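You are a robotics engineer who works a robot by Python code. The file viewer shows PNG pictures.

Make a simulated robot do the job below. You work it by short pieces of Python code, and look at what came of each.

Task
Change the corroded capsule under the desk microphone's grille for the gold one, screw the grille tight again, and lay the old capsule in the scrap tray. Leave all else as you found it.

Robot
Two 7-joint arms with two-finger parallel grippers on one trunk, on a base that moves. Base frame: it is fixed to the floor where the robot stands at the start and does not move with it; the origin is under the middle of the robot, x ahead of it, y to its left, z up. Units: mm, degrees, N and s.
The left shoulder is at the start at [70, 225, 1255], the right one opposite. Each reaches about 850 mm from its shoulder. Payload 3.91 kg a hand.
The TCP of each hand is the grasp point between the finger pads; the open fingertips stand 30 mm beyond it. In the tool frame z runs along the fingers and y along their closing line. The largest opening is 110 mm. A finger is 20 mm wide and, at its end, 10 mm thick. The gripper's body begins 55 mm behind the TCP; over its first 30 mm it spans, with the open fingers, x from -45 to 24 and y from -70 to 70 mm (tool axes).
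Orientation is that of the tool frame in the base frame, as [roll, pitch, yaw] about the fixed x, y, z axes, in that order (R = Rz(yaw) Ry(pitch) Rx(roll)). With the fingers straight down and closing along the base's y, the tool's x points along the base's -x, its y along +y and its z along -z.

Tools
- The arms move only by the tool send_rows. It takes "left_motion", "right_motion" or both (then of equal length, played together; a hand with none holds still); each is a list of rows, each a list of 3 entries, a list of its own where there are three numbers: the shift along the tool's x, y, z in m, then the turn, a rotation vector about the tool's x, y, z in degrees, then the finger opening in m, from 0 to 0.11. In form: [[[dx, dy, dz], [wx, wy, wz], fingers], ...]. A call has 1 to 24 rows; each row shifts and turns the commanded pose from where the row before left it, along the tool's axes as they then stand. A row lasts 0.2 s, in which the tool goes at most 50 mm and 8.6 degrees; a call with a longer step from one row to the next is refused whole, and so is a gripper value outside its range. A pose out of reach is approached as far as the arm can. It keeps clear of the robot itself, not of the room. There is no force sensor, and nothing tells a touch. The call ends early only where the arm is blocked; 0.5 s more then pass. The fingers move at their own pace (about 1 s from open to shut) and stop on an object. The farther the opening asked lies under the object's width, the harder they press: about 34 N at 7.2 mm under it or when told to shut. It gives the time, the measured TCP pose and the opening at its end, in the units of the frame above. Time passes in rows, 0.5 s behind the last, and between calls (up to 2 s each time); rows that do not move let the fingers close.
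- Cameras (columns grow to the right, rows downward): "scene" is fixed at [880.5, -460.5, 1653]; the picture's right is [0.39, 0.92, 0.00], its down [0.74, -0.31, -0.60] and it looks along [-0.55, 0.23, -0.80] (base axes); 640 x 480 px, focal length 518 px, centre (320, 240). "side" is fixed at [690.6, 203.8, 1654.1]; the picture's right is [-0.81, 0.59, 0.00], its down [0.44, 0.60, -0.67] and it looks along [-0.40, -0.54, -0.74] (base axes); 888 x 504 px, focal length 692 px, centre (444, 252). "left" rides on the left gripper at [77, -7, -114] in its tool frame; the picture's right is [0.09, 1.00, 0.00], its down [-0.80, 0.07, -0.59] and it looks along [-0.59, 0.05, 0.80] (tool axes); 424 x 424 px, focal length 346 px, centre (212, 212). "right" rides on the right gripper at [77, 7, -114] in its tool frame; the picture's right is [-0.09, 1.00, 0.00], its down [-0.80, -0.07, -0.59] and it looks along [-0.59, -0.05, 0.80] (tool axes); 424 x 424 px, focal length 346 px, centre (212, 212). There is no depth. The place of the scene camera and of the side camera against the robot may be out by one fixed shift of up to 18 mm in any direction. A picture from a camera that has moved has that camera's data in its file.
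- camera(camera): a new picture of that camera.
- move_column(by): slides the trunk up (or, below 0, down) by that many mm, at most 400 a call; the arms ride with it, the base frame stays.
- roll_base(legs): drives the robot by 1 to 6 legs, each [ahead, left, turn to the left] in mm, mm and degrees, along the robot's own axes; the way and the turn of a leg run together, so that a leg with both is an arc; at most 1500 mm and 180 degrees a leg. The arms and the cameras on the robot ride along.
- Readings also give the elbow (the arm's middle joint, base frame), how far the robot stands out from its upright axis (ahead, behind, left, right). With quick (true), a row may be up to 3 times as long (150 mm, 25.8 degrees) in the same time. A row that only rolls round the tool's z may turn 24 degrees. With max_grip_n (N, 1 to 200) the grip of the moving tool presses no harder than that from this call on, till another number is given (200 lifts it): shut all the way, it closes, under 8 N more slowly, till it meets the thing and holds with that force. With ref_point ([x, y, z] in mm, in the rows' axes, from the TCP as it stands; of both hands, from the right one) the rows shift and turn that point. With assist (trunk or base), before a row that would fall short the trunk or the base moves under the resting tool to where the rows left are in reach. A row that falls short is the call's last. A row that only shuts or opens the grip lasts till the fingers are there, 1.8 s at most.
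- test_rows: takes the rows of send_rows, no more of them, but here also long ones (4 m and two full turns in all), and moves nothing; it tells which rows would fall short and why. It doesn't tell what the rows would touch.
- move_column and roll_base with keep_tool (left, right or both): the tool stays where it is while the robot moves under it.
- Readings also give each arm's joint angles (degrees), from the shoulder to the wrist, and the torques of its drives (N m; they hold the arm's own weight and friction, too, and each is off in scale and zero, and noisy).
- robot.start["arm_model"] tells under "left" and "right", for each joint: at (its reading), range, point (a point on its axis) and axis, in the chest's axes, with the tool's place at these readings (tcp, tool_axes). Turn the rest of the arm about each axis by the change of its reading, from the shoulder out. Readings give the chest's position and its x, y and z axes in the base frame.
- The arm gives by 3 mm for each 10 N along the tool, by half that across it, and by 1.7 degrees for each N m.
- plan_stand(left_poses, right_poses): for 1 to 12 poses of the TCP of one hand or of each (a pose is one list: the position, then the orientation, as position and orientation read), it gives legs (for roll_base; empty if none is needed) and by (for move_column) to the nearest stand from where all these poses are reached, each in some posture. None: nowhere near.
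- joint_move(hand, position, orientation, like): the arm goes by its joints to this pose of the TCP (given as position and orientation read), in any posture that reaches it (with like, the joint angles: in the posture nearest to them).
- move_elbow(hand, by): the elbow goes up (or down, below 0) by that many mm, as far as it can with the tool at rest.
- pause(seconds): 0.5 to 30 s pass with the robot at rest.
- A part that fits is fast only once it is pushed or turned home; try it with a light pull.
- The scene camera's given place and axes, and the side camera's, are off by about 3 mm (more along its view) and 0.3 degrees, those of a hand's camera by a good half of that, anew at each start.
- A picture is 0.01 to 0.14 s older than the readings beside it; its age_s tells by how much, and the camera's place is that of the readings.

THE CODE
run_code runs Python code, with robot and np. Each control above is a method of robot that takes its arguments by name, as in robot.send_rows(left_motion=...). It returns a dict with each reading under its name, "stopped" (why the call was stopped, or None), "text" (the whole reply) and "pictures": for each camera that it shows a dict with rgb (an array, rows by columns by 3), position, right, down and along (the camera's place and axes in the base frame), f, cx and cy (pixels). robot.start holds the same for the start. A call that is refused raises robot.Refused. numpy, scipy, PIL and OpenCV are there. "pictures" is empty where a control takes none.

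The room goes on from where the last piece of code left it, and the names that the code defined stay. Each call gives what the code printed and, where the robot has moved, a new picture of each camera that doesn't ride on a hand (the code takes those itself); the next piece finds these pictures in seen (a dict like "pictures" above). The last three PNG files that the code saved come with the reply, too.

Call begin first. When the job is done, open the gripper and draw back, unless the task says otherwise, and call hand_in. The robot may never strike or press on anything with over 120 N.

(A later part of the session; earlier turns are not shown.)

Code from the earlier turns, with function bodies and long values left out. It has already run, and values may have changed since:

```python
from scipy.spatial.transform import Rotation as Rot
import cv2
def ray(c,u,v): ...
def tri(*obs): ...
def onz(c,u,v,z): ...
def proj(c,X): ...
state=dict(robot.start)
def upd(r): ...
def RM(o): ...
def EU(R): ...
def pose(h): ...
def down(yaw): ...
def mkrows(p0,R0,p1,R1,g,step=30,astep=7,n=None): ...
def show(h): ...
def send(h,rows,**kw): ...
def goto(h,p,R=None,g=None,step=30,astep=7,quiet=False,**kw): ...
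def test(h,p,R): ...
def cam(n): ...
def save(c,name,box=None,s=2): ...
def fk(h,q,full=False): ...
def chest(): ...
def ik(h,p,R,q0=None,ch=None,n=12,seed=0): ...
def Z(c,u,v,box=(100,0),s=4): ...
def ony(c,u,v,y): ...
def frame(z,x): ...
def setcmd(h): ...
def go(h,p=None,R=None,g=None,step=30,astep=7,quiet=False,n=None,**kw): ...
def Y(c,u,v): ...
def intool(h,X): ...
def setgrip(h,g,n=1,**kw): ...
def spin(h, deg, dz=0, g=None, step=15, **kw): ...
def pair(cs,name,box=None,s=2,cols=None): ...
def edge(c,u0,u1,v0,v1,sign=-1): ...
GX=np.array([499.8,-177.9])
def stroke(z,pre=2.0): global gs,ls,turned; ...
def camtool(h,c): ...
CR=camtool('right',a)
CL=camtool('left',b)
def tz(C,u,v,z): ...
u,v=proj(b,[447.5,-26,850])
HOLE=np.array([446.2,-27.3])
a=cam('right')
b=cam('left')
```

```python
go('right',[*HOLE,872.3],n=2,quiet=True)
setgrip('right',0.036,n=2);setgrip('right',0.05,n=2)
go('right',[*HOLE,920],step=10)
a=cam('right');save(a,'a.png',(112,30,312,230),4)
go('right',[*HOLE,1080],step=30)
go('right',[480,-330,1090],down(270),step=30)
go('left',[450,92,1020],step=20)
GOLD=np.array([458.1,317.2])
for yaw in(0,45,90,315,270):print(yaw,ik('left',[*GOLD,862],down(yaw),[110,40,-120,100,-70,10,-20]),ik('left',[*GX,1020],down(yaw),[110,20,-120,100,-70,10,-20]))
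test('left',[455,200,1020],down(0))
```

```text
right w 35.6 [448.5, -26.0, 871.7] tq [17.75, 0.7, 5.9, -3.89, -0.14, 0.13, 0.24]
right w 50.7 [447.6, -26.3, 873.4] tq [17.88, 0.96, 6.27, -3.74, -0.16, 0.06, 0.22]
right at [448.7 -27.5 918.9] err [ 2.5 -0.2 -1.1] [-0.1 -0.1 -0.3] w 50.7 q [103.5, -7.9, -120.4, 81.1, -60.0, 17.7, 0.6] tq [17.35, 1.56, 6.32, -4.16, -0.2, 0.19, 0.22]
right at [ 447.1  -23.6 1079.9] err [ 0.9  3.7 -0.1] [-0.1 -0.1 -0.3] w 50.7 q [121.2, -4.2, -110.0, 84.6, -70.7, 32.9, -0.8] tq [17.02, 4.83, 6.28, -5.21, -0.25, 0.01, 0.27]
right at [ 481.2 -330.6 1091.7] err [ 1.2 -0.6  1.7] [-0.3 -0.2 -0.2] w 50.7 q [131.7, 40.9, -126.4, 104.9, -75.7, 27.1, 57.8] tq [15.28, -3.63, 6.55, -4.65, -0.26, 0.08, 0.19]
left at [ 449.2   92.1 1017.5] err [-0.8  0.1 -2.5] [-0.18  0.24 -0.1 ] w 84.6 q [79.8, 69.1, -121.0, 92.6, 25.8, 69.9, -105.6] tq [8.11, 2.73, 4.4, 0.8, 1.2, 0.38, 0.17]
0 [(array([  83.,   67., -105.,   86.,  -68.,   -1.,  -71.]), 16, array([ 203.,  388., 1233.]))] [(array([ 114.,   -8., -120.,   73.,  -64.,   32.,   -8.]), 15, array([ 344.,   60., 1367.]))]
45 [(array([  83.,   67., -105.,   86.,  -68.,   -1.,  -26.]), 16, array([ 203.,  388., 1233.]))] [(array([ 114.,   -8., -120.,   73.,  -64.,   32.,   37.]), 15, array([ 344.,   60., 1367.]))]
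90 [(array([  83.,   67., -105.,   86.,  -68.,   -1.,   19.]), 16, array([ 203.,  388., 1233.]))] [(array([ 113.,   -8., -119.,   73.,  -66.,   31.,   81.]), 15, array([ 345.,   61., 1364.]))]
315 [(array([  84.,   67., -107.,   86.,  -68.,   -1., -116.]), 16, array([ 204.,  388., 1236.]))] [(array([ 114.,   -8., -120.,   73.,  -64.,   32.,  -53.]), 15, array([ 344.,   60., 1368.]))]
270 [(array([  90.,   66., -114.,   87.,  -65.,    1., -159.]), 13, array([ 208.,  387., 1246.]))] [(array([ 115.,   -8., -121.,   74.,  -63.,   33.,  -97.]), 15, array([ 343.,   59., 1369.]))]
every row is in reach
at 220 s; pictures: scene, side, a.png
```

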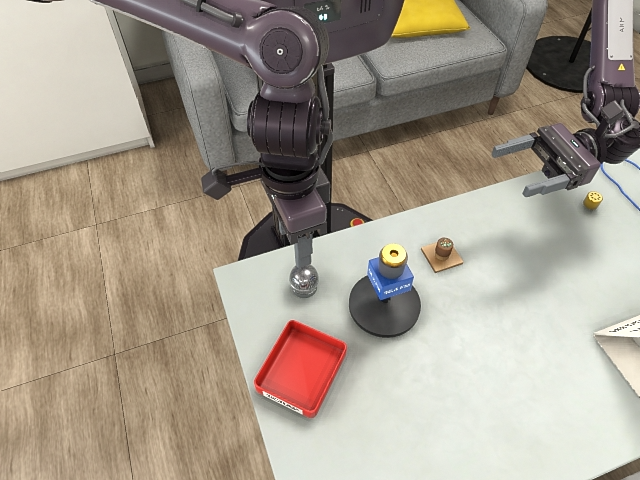

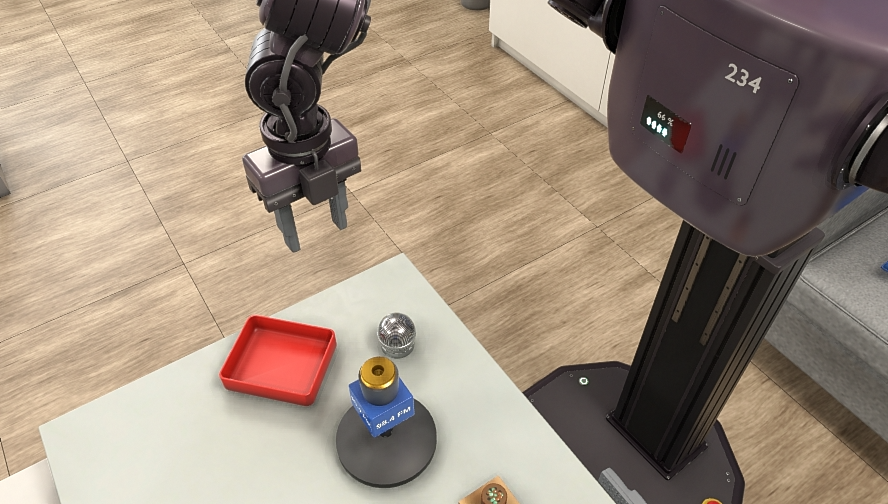

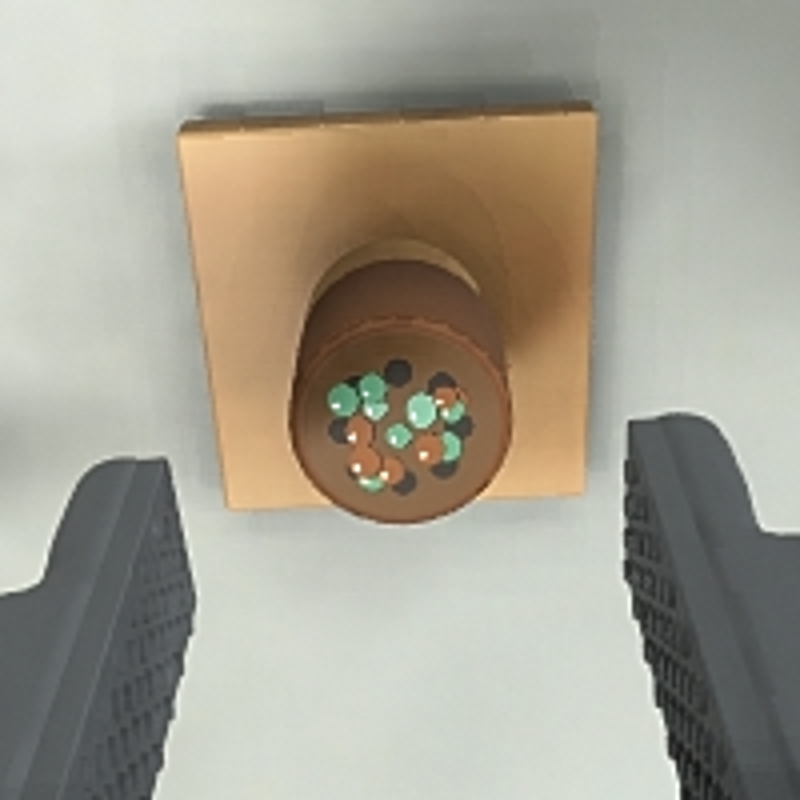

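```python
go('left',[455,200,1020],down(0),g=0.07)
go('left',[*GOLD,1000],down(0))
go('left',[*GOLD,900],step=15)
va=(cam('left'),pose('left'))
spin('left',90);vb=(cam('left'),pose('left'))
spin('left',90);vc=(cam('left'),pose('left'))
pair([va[0],vb[0],vc[0]],'a.png',(162,90,262,190),5)
```

```text
left at [ 454.8  200.5 1017.6] err [-0.2  0.5 -2.4] [-0.3 -0.3 -0.1] w 70.1 q [119.6, 60.2, -121.3, 107.9, -80.2, 11.8, -45.3] tq [8.66, -4.2, 4.46, -1.43, 0.1, 0.06, 0.04]
left at [459.3 317.4 998.6] err [ 1.2  0.2 -1.4] [-0.3 -0.3 -0.1] w 70.1 q [118.7, 70.1, -125.1, 95.4, -80.7, 8.7, -67.0] tq [8.83, -6.45, 4.78, -0.79, -0.03, 0.06, 0.12]
left at [458.  316.7 897.6] err [-0.1 -0.5 -2.4] [-0.3 -0.3 -0.1] w 70.1 q [104.4, 67.5, -127.1, 91.3, -65.6, 5.0, -67.0] tq [8.77, -3.01, 4.59, -0.81, 0.1, 0.06, 0.01]
left at [457.4 317.7 896.3] err [-0.7  0.5 -3.7] [-0.2  0.2  0.1] w 70.1 q7 21.1 tq [8.69, -0.87, 4.39, -0.44, 0.06, 0.05, 0.06]
left at [458.1 318.2 898.4] err [ 0.   1.  -1.6] [-0.3 -0.   0.1] w 70.1 q7 109.9 tq [8.53, 0.68, 4.77, -0.4, -0.04, 0.14, 0.18]
at 232 s; pictures: scene, side, a.png
```

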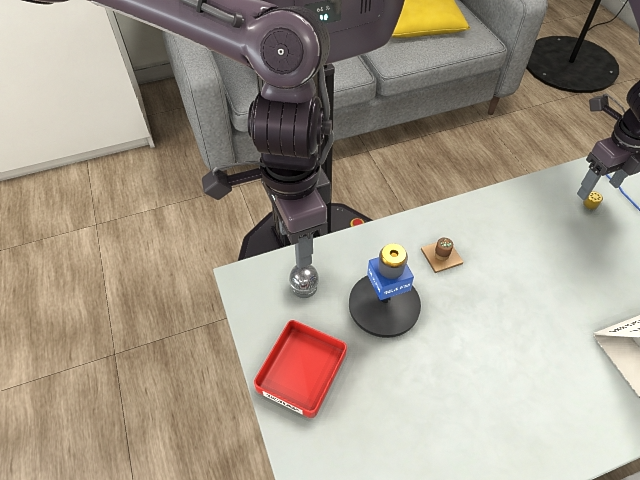

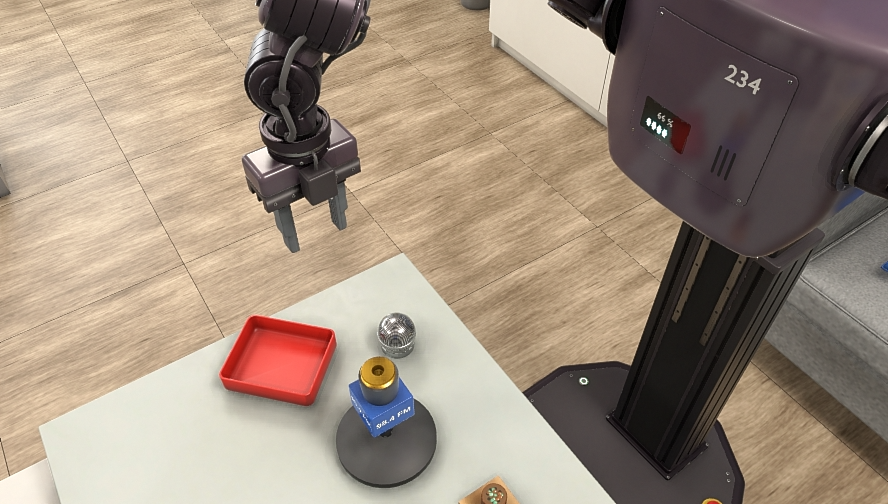

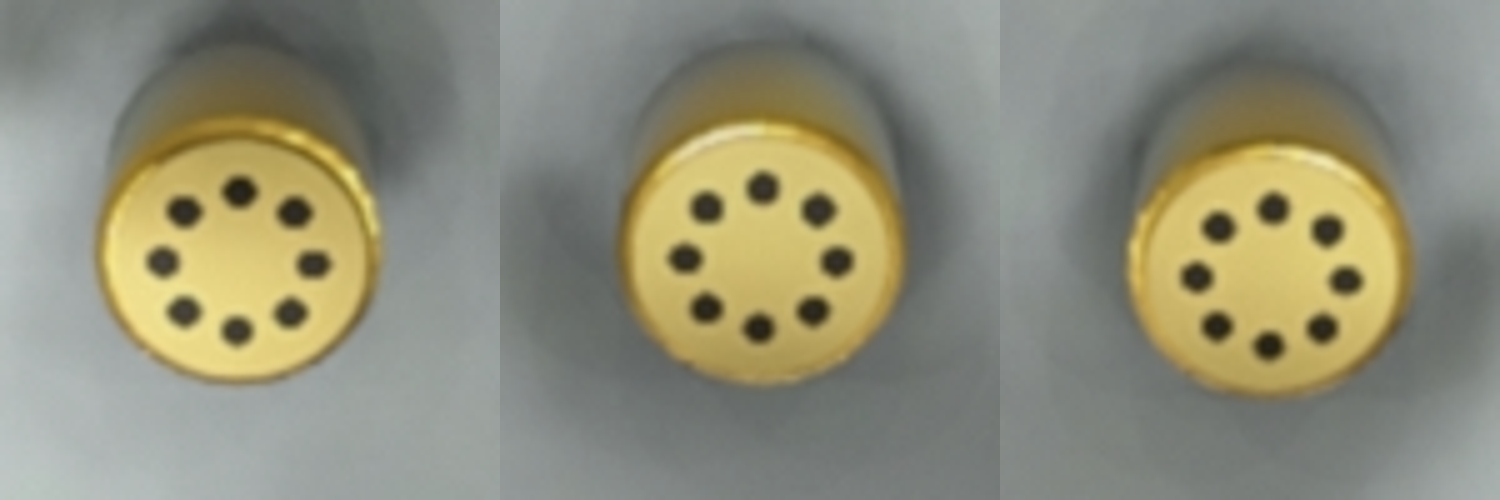

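```python
pts=[(238,263),(261,259),(271,278)]
T=[tz(CL,162+u/5,90+v/5,48) for u,v in pts];print(T)
mid=(T[0]+T[2])/2;print(mid)
for t,v in zip(T,(va,vb,vc)): print(v[1][1]@(t-mid), v[1][0])
print(tri(*[(vv[0],162+u/5,90+v/5) for vv,(u,v) in zip((va,vb,vc),pts)]))
```

```text
[array([ 1.31, -0.67, 48.  ]), array([ 1.95,  1.61, 48.  ]), array([-0.05,  2.82, 48.  ])]
[ 0.63   1.075 48.   ]
[ 0.68308304  1.74378653 -0.00557618] [458.  316.7 897.6]
[ 0.53269212  1.32091717 -0.00647515] [457.4 317.7 896.3]
[ 0.67695341  1.74616025 -0.00913676] [458.1 318.2 898.4]
(array([458.7, 319.7, 849.7]), [0.8, 1.0, 0.4])
at 232 s; pictures: none, as the robot has not moved
```

```python
spin('left',-180)
GOLD=np.array([458.7,318.8])
go('left',[*GOLD,885],g=0.05,step=8)
go('left',[*GOLD,864.5],step=5)
c=cam('left');save(c,'a.png',(112,80,312,260),4)
def dots(c,box):
    im=c['rgb'].astype(float)[box[1]:box[3],box[0]:box[2]]
    g=im[...,0];bg=cv2.morphologyEx(g,cv2.MORPH_CLOSE,np.ones((13,13)))
    m=((bg-g)>0.4*bg)&(bg>120)
    n,lab,st,ce=cv2.connectedComponentsWithStats(m.astype(np.uint8))
    P=np.array([ce[i] for i in range(1,n) if 8<st[i,4]<90 and st[i,2]<12 and st[i,3]<12])+[box[0]+.5,box[1]+.5]
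    return len(P),P.mean(0).round(2)
print(dots(va[0],(162,90,262,190)),162+238/5,90+263/5)
n,uv=dots(c,(170,140,260,220));print(n,uv,tz(CL,*uv,12.5))
```

```text
left at [458.5 318.7 898. ] err [ 0.4  1.5 -2. ] [-0.2  0.  -0.1] w 70.1 q7 -67.9 tq [8.96, -1.49, 4.26, -0.4, 0.07, 0.15, 0.06]
left at [459.1 321.3 882. ] err [ 0.4  2.5 -3. ] [-0.2  0.1 -0.1] w 49.9 q [98.6, 67.1, -122.8, 89.1, -65.0, 3.9, -68.3] tq [9.29, -0.71, 4.3, -0.44, 0.05, 0.02, 0.15]
left at [459.6 320.8 862.4] err [ 0.9  2.  -2.1] [-0.2  0.1 -0.1] w 49.9 q [95.6, 65.7, -123.1, 87.0, -61.9, 3.9, -68.6] tq [9.38, -0.39, 4.22, -0.63, 0.02, 0.05, 0.15]
(8, array([209.76, 142.46])) 209.6 142.6
9 [212.79 179.02] [ 1.32  0.71 12.5 ]
at 237 s; pictures: scene, side, a.png
```

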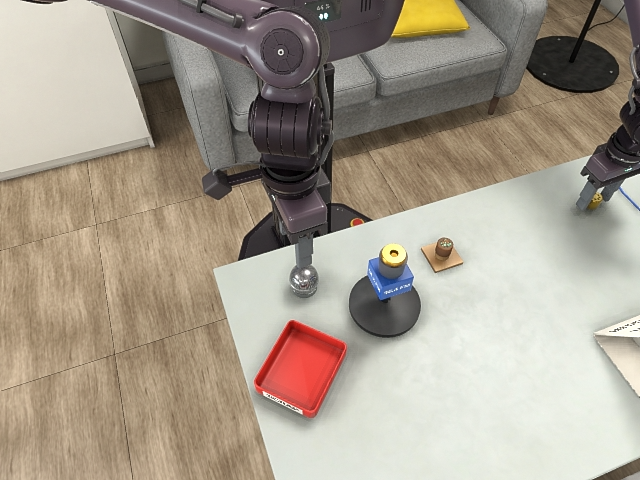

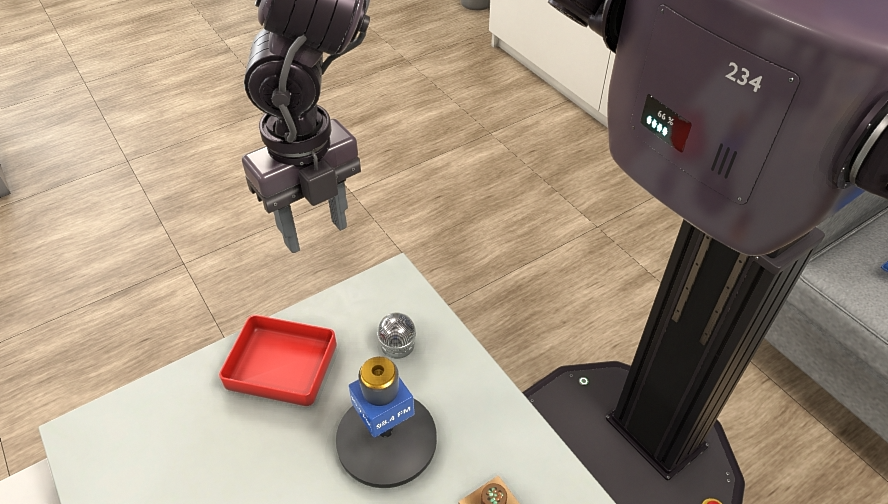

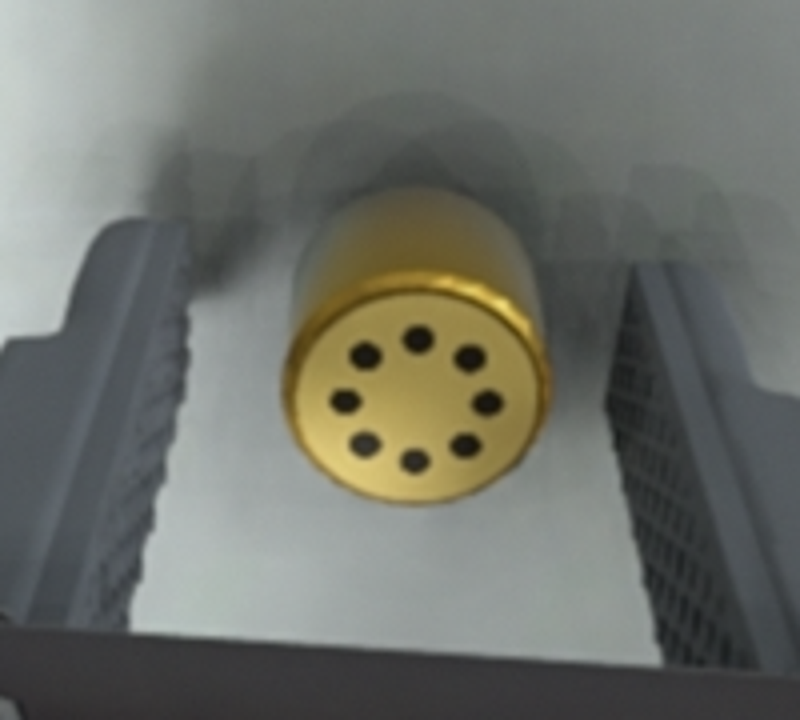

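```python
print(tz(CL,216,180.25,12.5))
go('left',[458.7,318.0,864.5],g=0.035,n=3)
c=cam('left')
setgrip('left',0.0,max_grip_n=5)
setgrip('left',0.0,n=4,max_grip_n=200)
c2_=cam('left')
go('left',[458.7,318.0,900],step=6)
Lg=cam('left');pair([c,c2_,Lg],'a.png',(152,110,282,230),4)
go('left',[458.7,318.0,1060],step=25)
```

```text
[ 0.83  2.13 12.5 ]
left at [458.4 319.8 862.2] err [-0.3  1.8 -2.3] [ 0.1 -0.1 -0.1] w 34.8 q [95.5, 65.7, -123.0, 87.7, -61.9, 3.2, -68.0] tq [8.99, -1.23, 4.11, -0.54, 0.0, 0.02, 0.12]
left w 29.1 [458.0, 318.5, 861.1] tq [8.94, -1.61, 4.25, -0.47, 0.02, 0.14, 0.1]
left w 28.0 [458.4, 320.1, 861.7] tq [9.3, -0.4, 4.42, -0.18, 0.01, 0.02, 0.13]
left at [458.  320.7 899.4] err [-0.7  2.7 -0.6] [-0.3  0.  -0.1] w 28.0 q [99.8, 68.3, -120.9, 90.2, -67.8, 3.7, -68.6] tq [9.01, -2.17, 4.36, -0.61, -0.04, 0.13, 0.09]
left at [ 457.   320.9 1060.2] err [-1.7  2.9  0.2] [-0.3  0.  -0.1] w 28.0 q [135.8, 66.3, -136.9, 95.3, -84.4, 16.5, -67.5] tq [8.38, -11.45, 4.79, -1.95, 0.07, 0.12, 0.02]
at 244 s; pictures: scene, side, a.png
```

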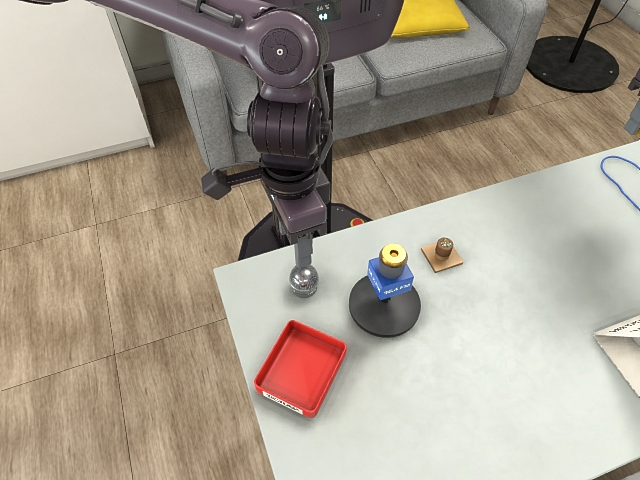

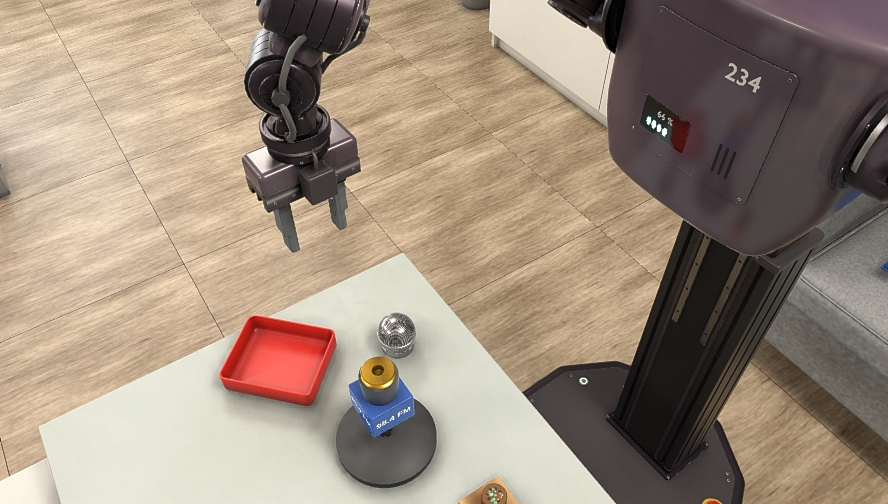

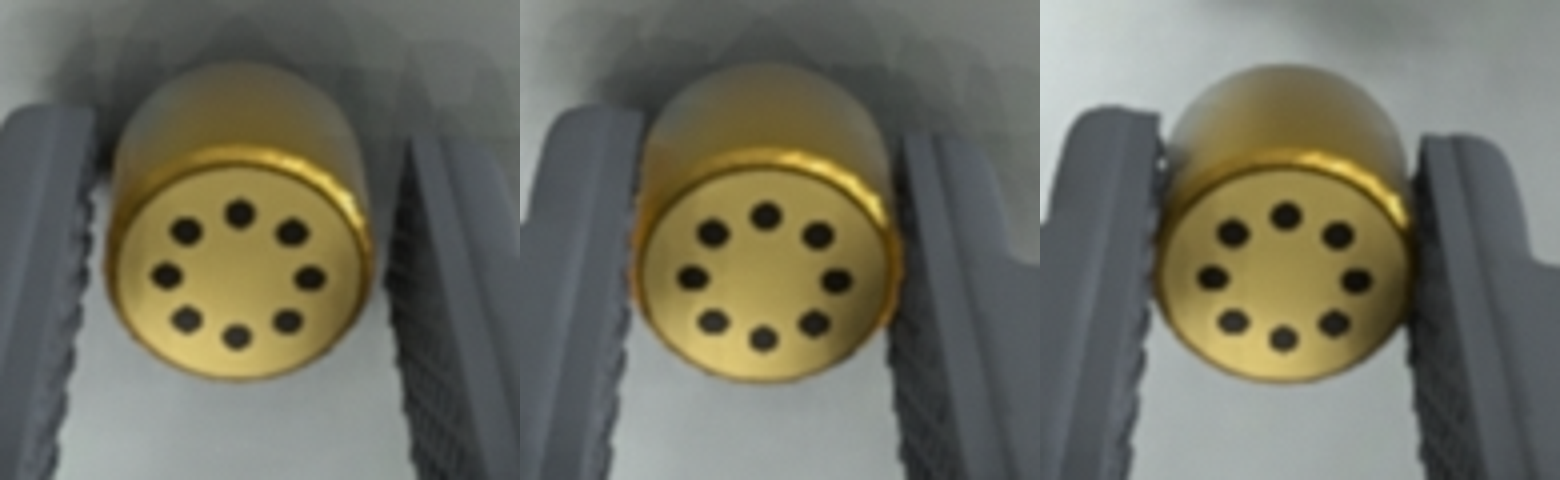

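```python
Robs=frame([0,1,0],[0,0,1])
test('right',[500,-290,1010],Robs)
print(ik('right',[500,-220,942],Robs,n=8))
Rq5=Rot.from_euler('x',47,degrees=True).as_matrix()@down(270)
test('right',[500,-262,1000],Rq5)
print(ik('right',[500,-262,1000],Rq5,state['right_joint angles']))
```

```text
every row is in reach
[(array([  65.,   49., -113.,   76.,   33.,   61., -104.]), 34, array([ 259., -543., 1160.])), (array([  48.,   51.,  -79.,   78.,  -15.,   63., -137.]), 35, array([ 226., -551., 1125.])), (array([  55.,   52.,  -93.,   78.,    5.,   63., -123.]), 49, array([ 237., -553., 1142.]))]
every row is in reach
[(array([ 81.,  60., -90.,  97., -52.,  32.,  44.]), 32, array([ 235., -581., 1232.]))]
at 244 s; pictures: scene, side
```

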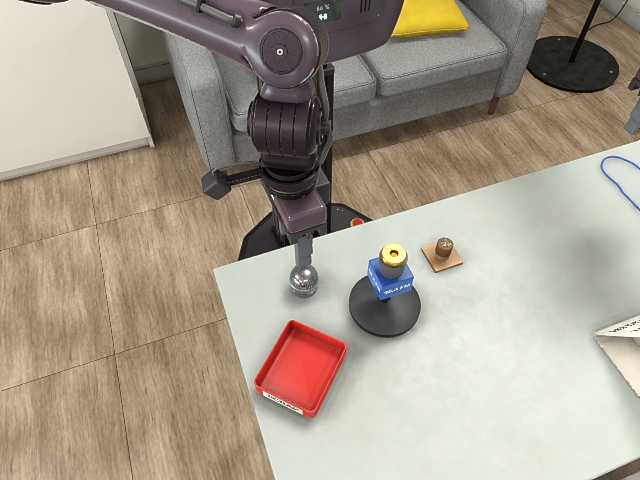

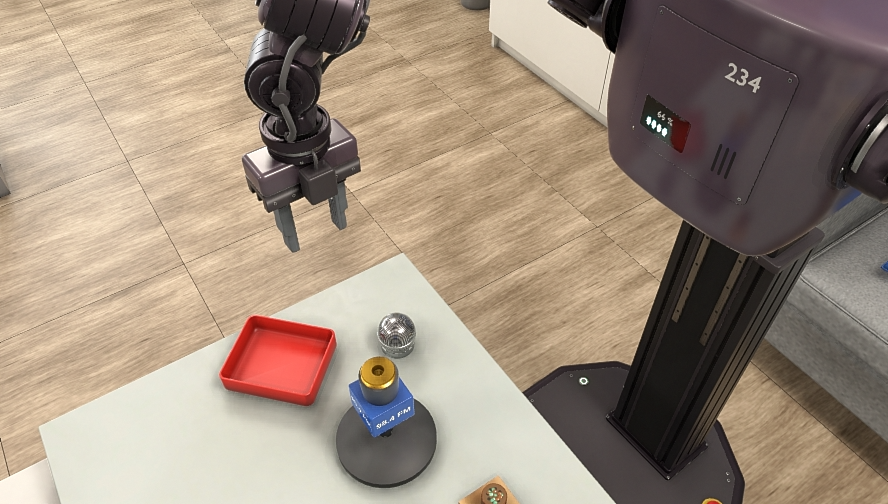

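```python
go('right',[490,-330,1090],down(0),g=0.11)
go('right',[500,-300,1030],Robs)
go('right',[500,-280,950],step=20)
go('right',[500,-222,945],step=12)
go('left',[480,100,1080],step=30)
go('left',[501,-177.5,1080],step=25)
a=cam('left');b=cam('right');save(a,'a.png',(112,30,312,230),4);save(b,'b.png')
```

```text
right at [ 489.1 -328.9 1091.3] err [-0.9  1.1  1.3] [-0.1 -0.1 -0.3] w 110.2 q [135.2, 37.3, -133.3, 103.9, -69.4, 30.1, -30.9] tq [15.75, -3.67, 6.32, -5.45, -0.21, 0.07, 0.24]
right at [ 501.3 -300.8 1030.4] err [ 1.3 -0.8  0.4] [-0.02 -0.3  -0.2 ] w 110.2 q [75.6, 64.4, -112.8, 86.1, 26.6, 67.5, -100.8] tq [15.02, 2.31, 7.48, 0.29, 1.28, 0.18, 0.2]
right at [ 498.5 -281.1  951.5] err [-1.5 -1.1  1.5] [ 0.02 -0.4  -0.3 ] w 110.2 q [63.0, 55.2, -109.5, 75.3, 31.8, 68.2, -103.8] tq [15.24, 3.78, 6.57, 0.09, 1.28, 0.37, 0.21]
right at [ 500.5 -221.1  945.7] err [0.5 0.9 0.7] [-0.05 -0.5  -0.4 ] w 110.2 q [64.8, 50.1, -112.0, 78.1, 29.8, 60.5, -106.4] tq [16.11, 2.94, 6.76, 0.37, 1.35, 0.36, 0.23]
left at [ 479.6  101.9 1078.3] err [-0.4  1.9 -1.7] [-0.3  0.  -0.1] w 28.0 q [128.2, 40.4, -124.8, 105.5, -74.2, 24.9, -30.4] tq [10.28, -2.16, 4.15, -2.47, 0.02, 0.02, 0.1]
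left at [ 502.6 -176.1 1079.1] err [ 1.6  1.4 -0.9] [-0.3  0.  -0.1] w 28.0 q [119.9, -5.9, -116.4, 74.3, -69.1, 36.2, -10.2] tq [11.72, 7.09, 3.43, -3.62, 0.02, 0.02, 0.18]
at 261 s; pictures: scene, side, a.png, b.png
```

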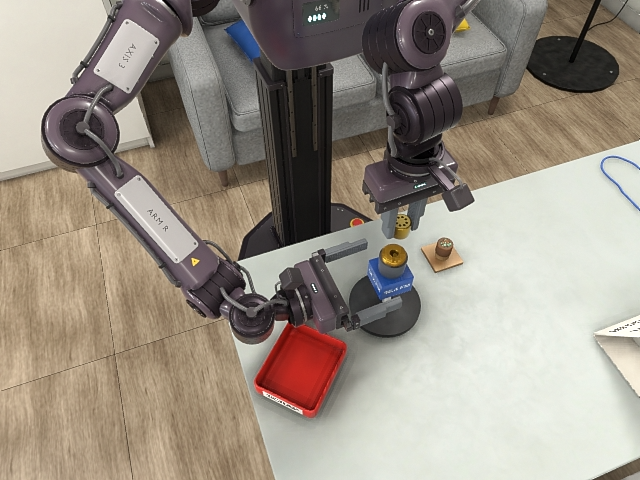

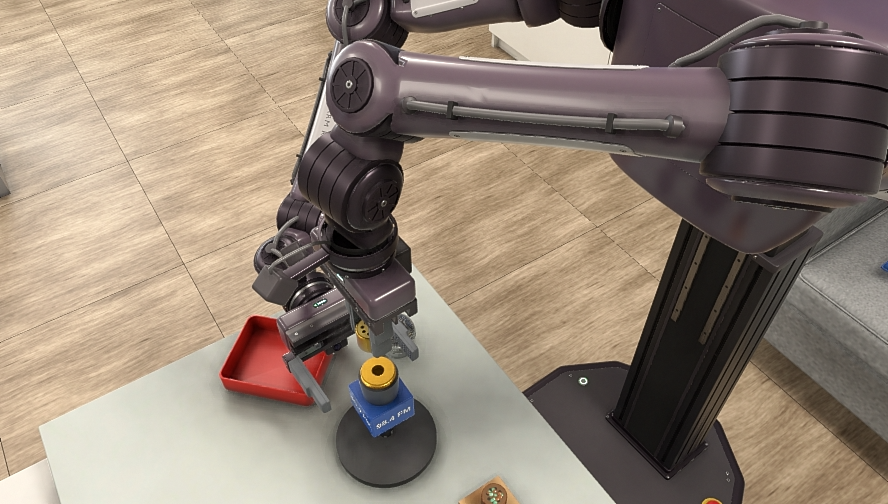

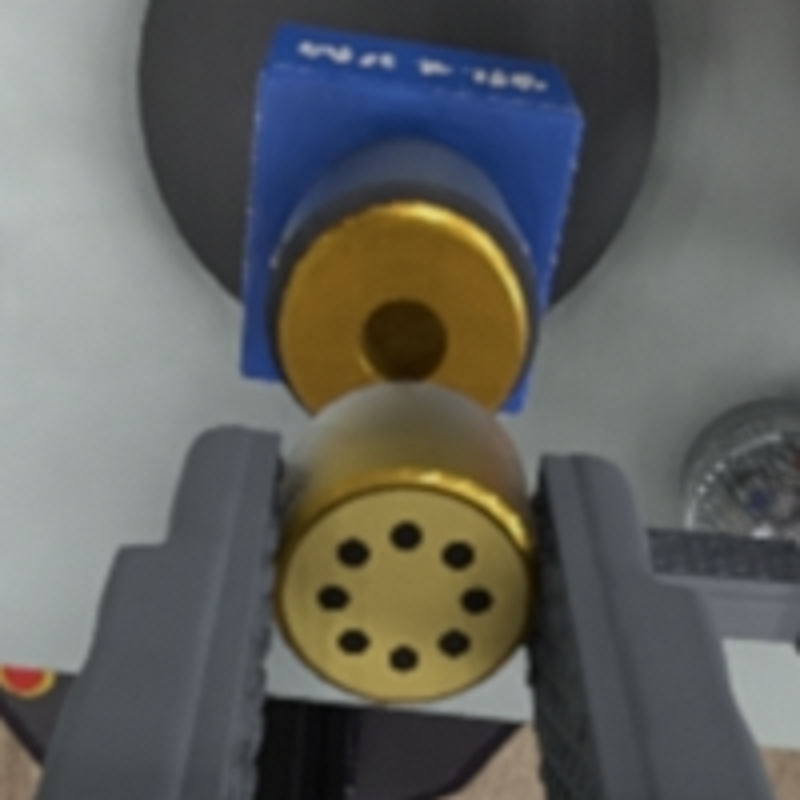

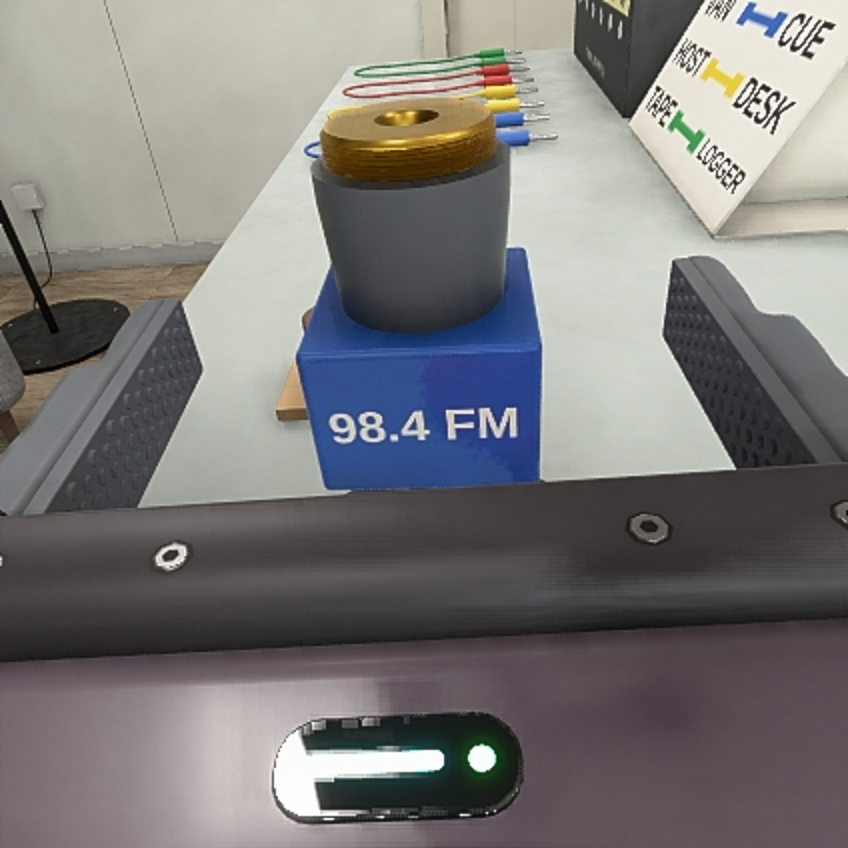

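```python
ts=tz(CL,112+404/4,30+339/4,94.5);tc=tz(CL,112+405/4,30+598/4,11.8);print(ts,tc)
d=down(0)@(ts-tc);print(d)
SK=np.array([501,-177.5])+d[:2]
go('left',[*SK,1045],step=8)
go('left',[*SK,1036],step=4)
a=cam('left');b=cam('right');save(a,'a.png',(152,90,272,210),7);save(b,'b.png',(144,0,264,100),8)
```

```text
[-1.59  1.66 94.5 ] [ 1.52  0.89 11.8 ]
[ -3.11  -0.77 -82.7 ]
left at [ 499.  -175.4 1044.6] err [ 1.1  2.9 -0.4] [-0.2  0.  -0.1] w 28.0 q [116.1, -5.5, -117.1, 75.8, -66.9, 32.1, -8.4] tq [12.42, 6.71, 3.44, -3.22, 0.02, 0.05, 0.06]
left at [ 499.7 -176.4 1034.2] err [ 1.8  1.9 -1.8] [-0.2  0.  -0.1] w 28.0 q [115.0, -5.8, -117.5, 75.7, -66.4, 31.2, -8.2] tq [12.14, 6.27, 3.41, -3.2, 0.06, 0.0, 0.17]
at 264 s; pictures: scene, side, a.png, b.png
```

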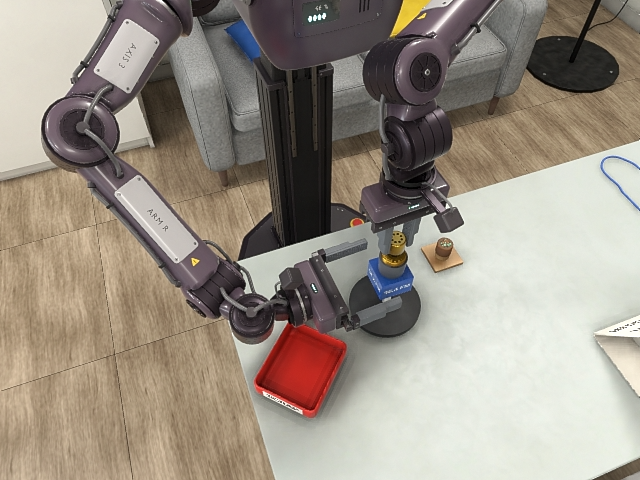

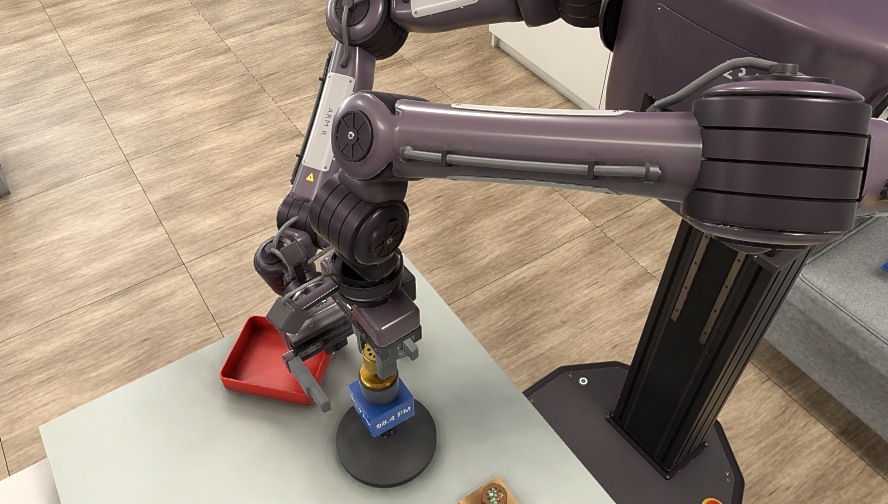

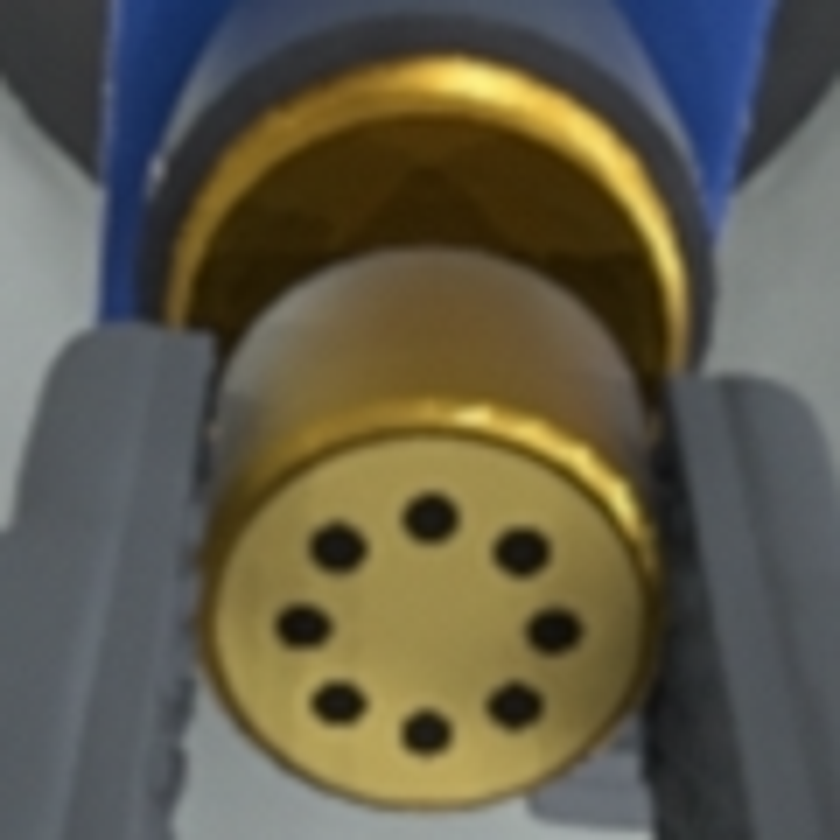

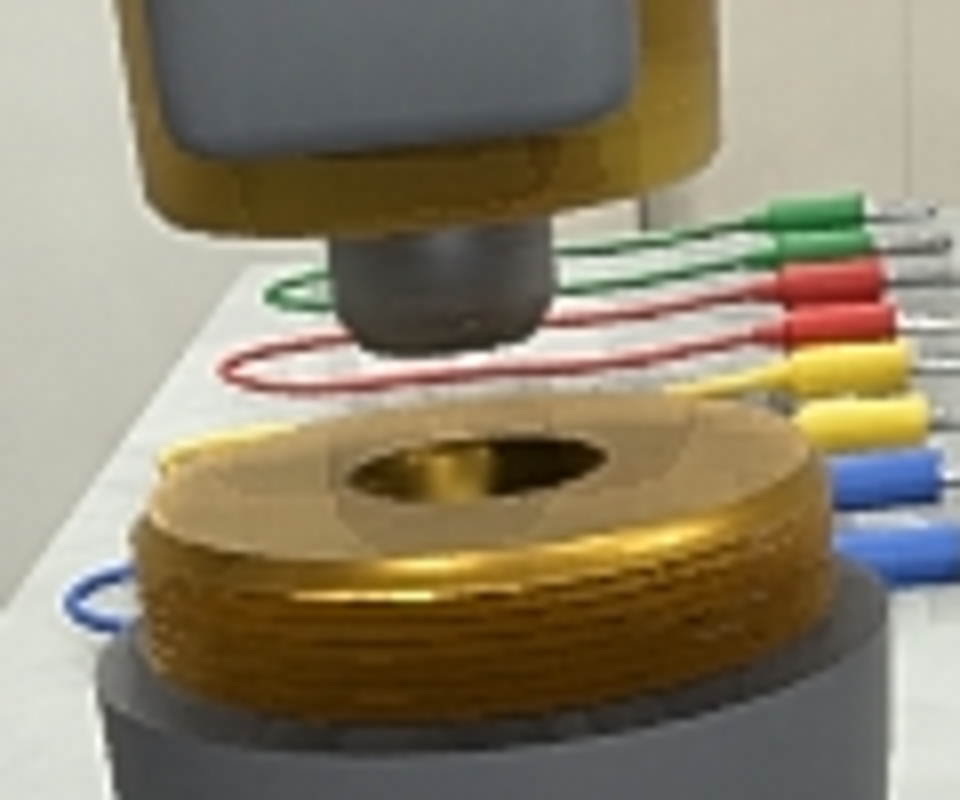

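```python
SK=SK+[1.0,0]
go('left',[*SK,1031],n=3)
a=cam('left');b=cam('right');save(a,'a.png',(152,90,272,210),7);save(b,'b.png',(144,0,264,100),8)
```

```text
left at [ 500.1 -176.5 1029.4] err [ 1.2  1.8 -1.6] [-0.2  0.  -0.1] w 28.0 q [114.5, -5.7, -117.7, 75.6, -66.0, 30.7, -8.2] tq [12.16, 6.64, 3.33, -2.93, 0.02, 0.01, 0.14]
at 265 s; pictures: scene, side, a.png, b.png
```

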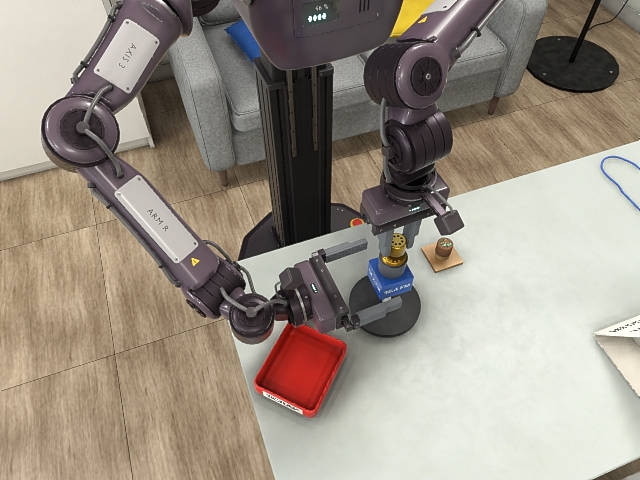

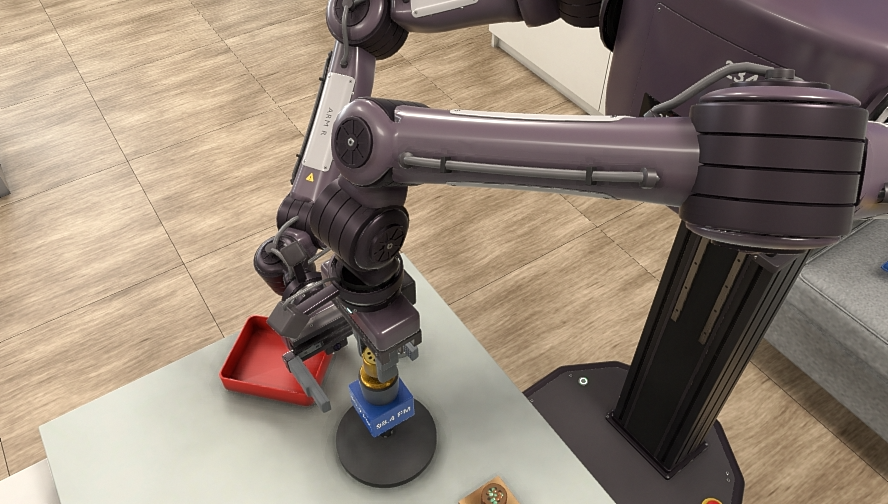

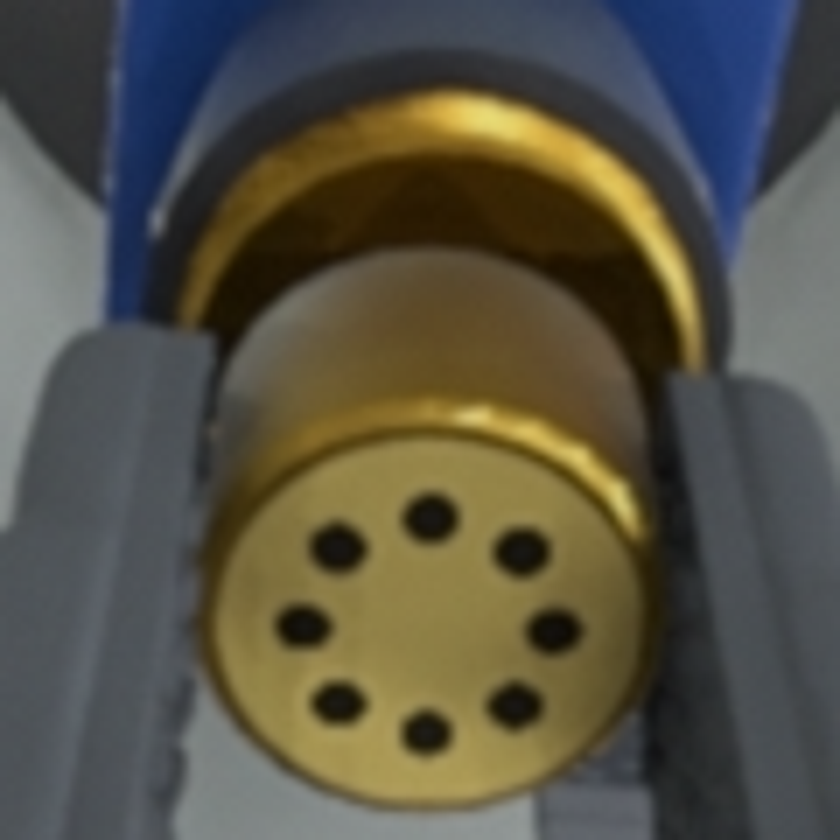

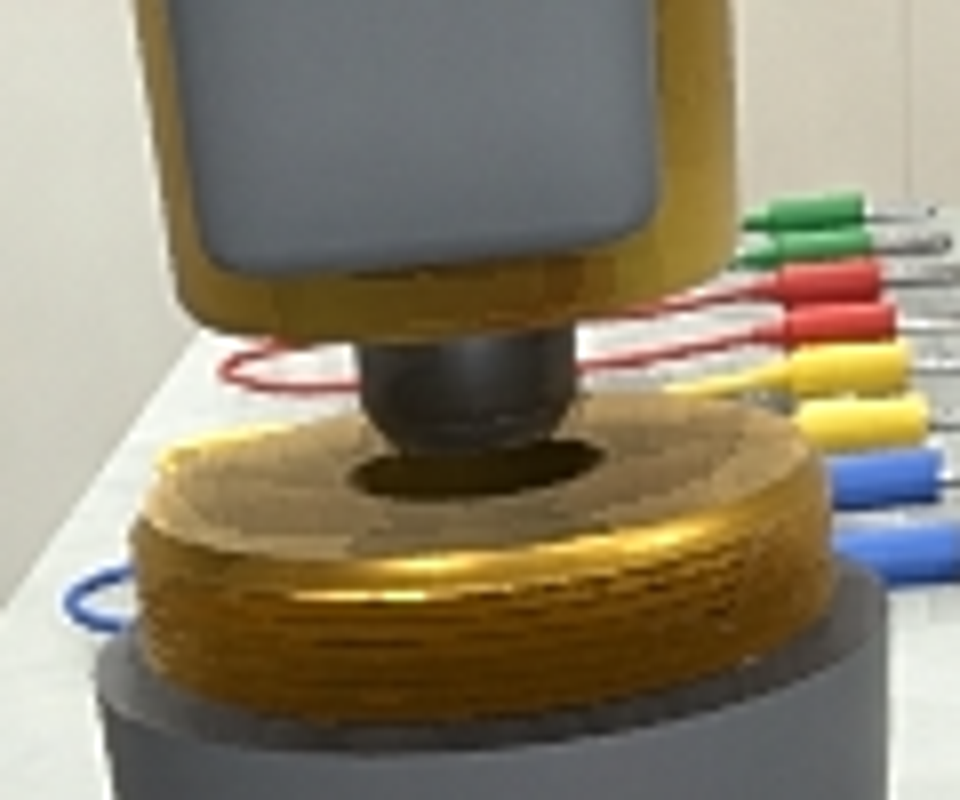

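```python
SK=SK+[0,-0.6];bs=[]
for z in (1028.5,1026,1024,1022,1020.5,1019,1017.5,1016):
    go('left',[*SK,z],n=2,quiet=True)
    p=pose('left')[0];print(z,p,round(p[2]-z,1),state['left_joint torques']);bs.append(cam('right'))
    if p[2]-z>0.8:break
pair(bs,'b.png',(144,0,264,100),4,3);a=cam('left');save(a,'a.png',(152,90,272,210),7)
```

```text
1028.5 [ 498.4 -177.2 1027.5] -1.0 [11.92, 6.63, 3.34, -3.04, 0.02, 0.0, 0.11]
1026 [ 499.9 -177.3 1024.4] -1.6 [11.97, 6.45, 3.48, -2.98, 0.07, -0.01, 0.17]
1024 [ 500.8 -176.3 1023.7] -0.3 [11.67, 6.55, 3.19, -2.83, -0.09, 0.04, 0.08]
1022 [ 499.7 -176.5 1021.1] -0.9 [11.46, 6.7, 3.26, -2.95, -0.21, -0.04, 0.16]
1020.5 [ 499.7 -176.5 1020.9] 0.4 [11.02, 5.98, 2.55, -2.85, -0.26, 0.0, 0.14]
1019 [ 499.8 -177.  1021. ] 2.0 [10.38, 6.17, 1.29, -3.22, -0.33, -0.35, 0.0]
at 269 s; pictures: scene, side, b.png, a.png
```

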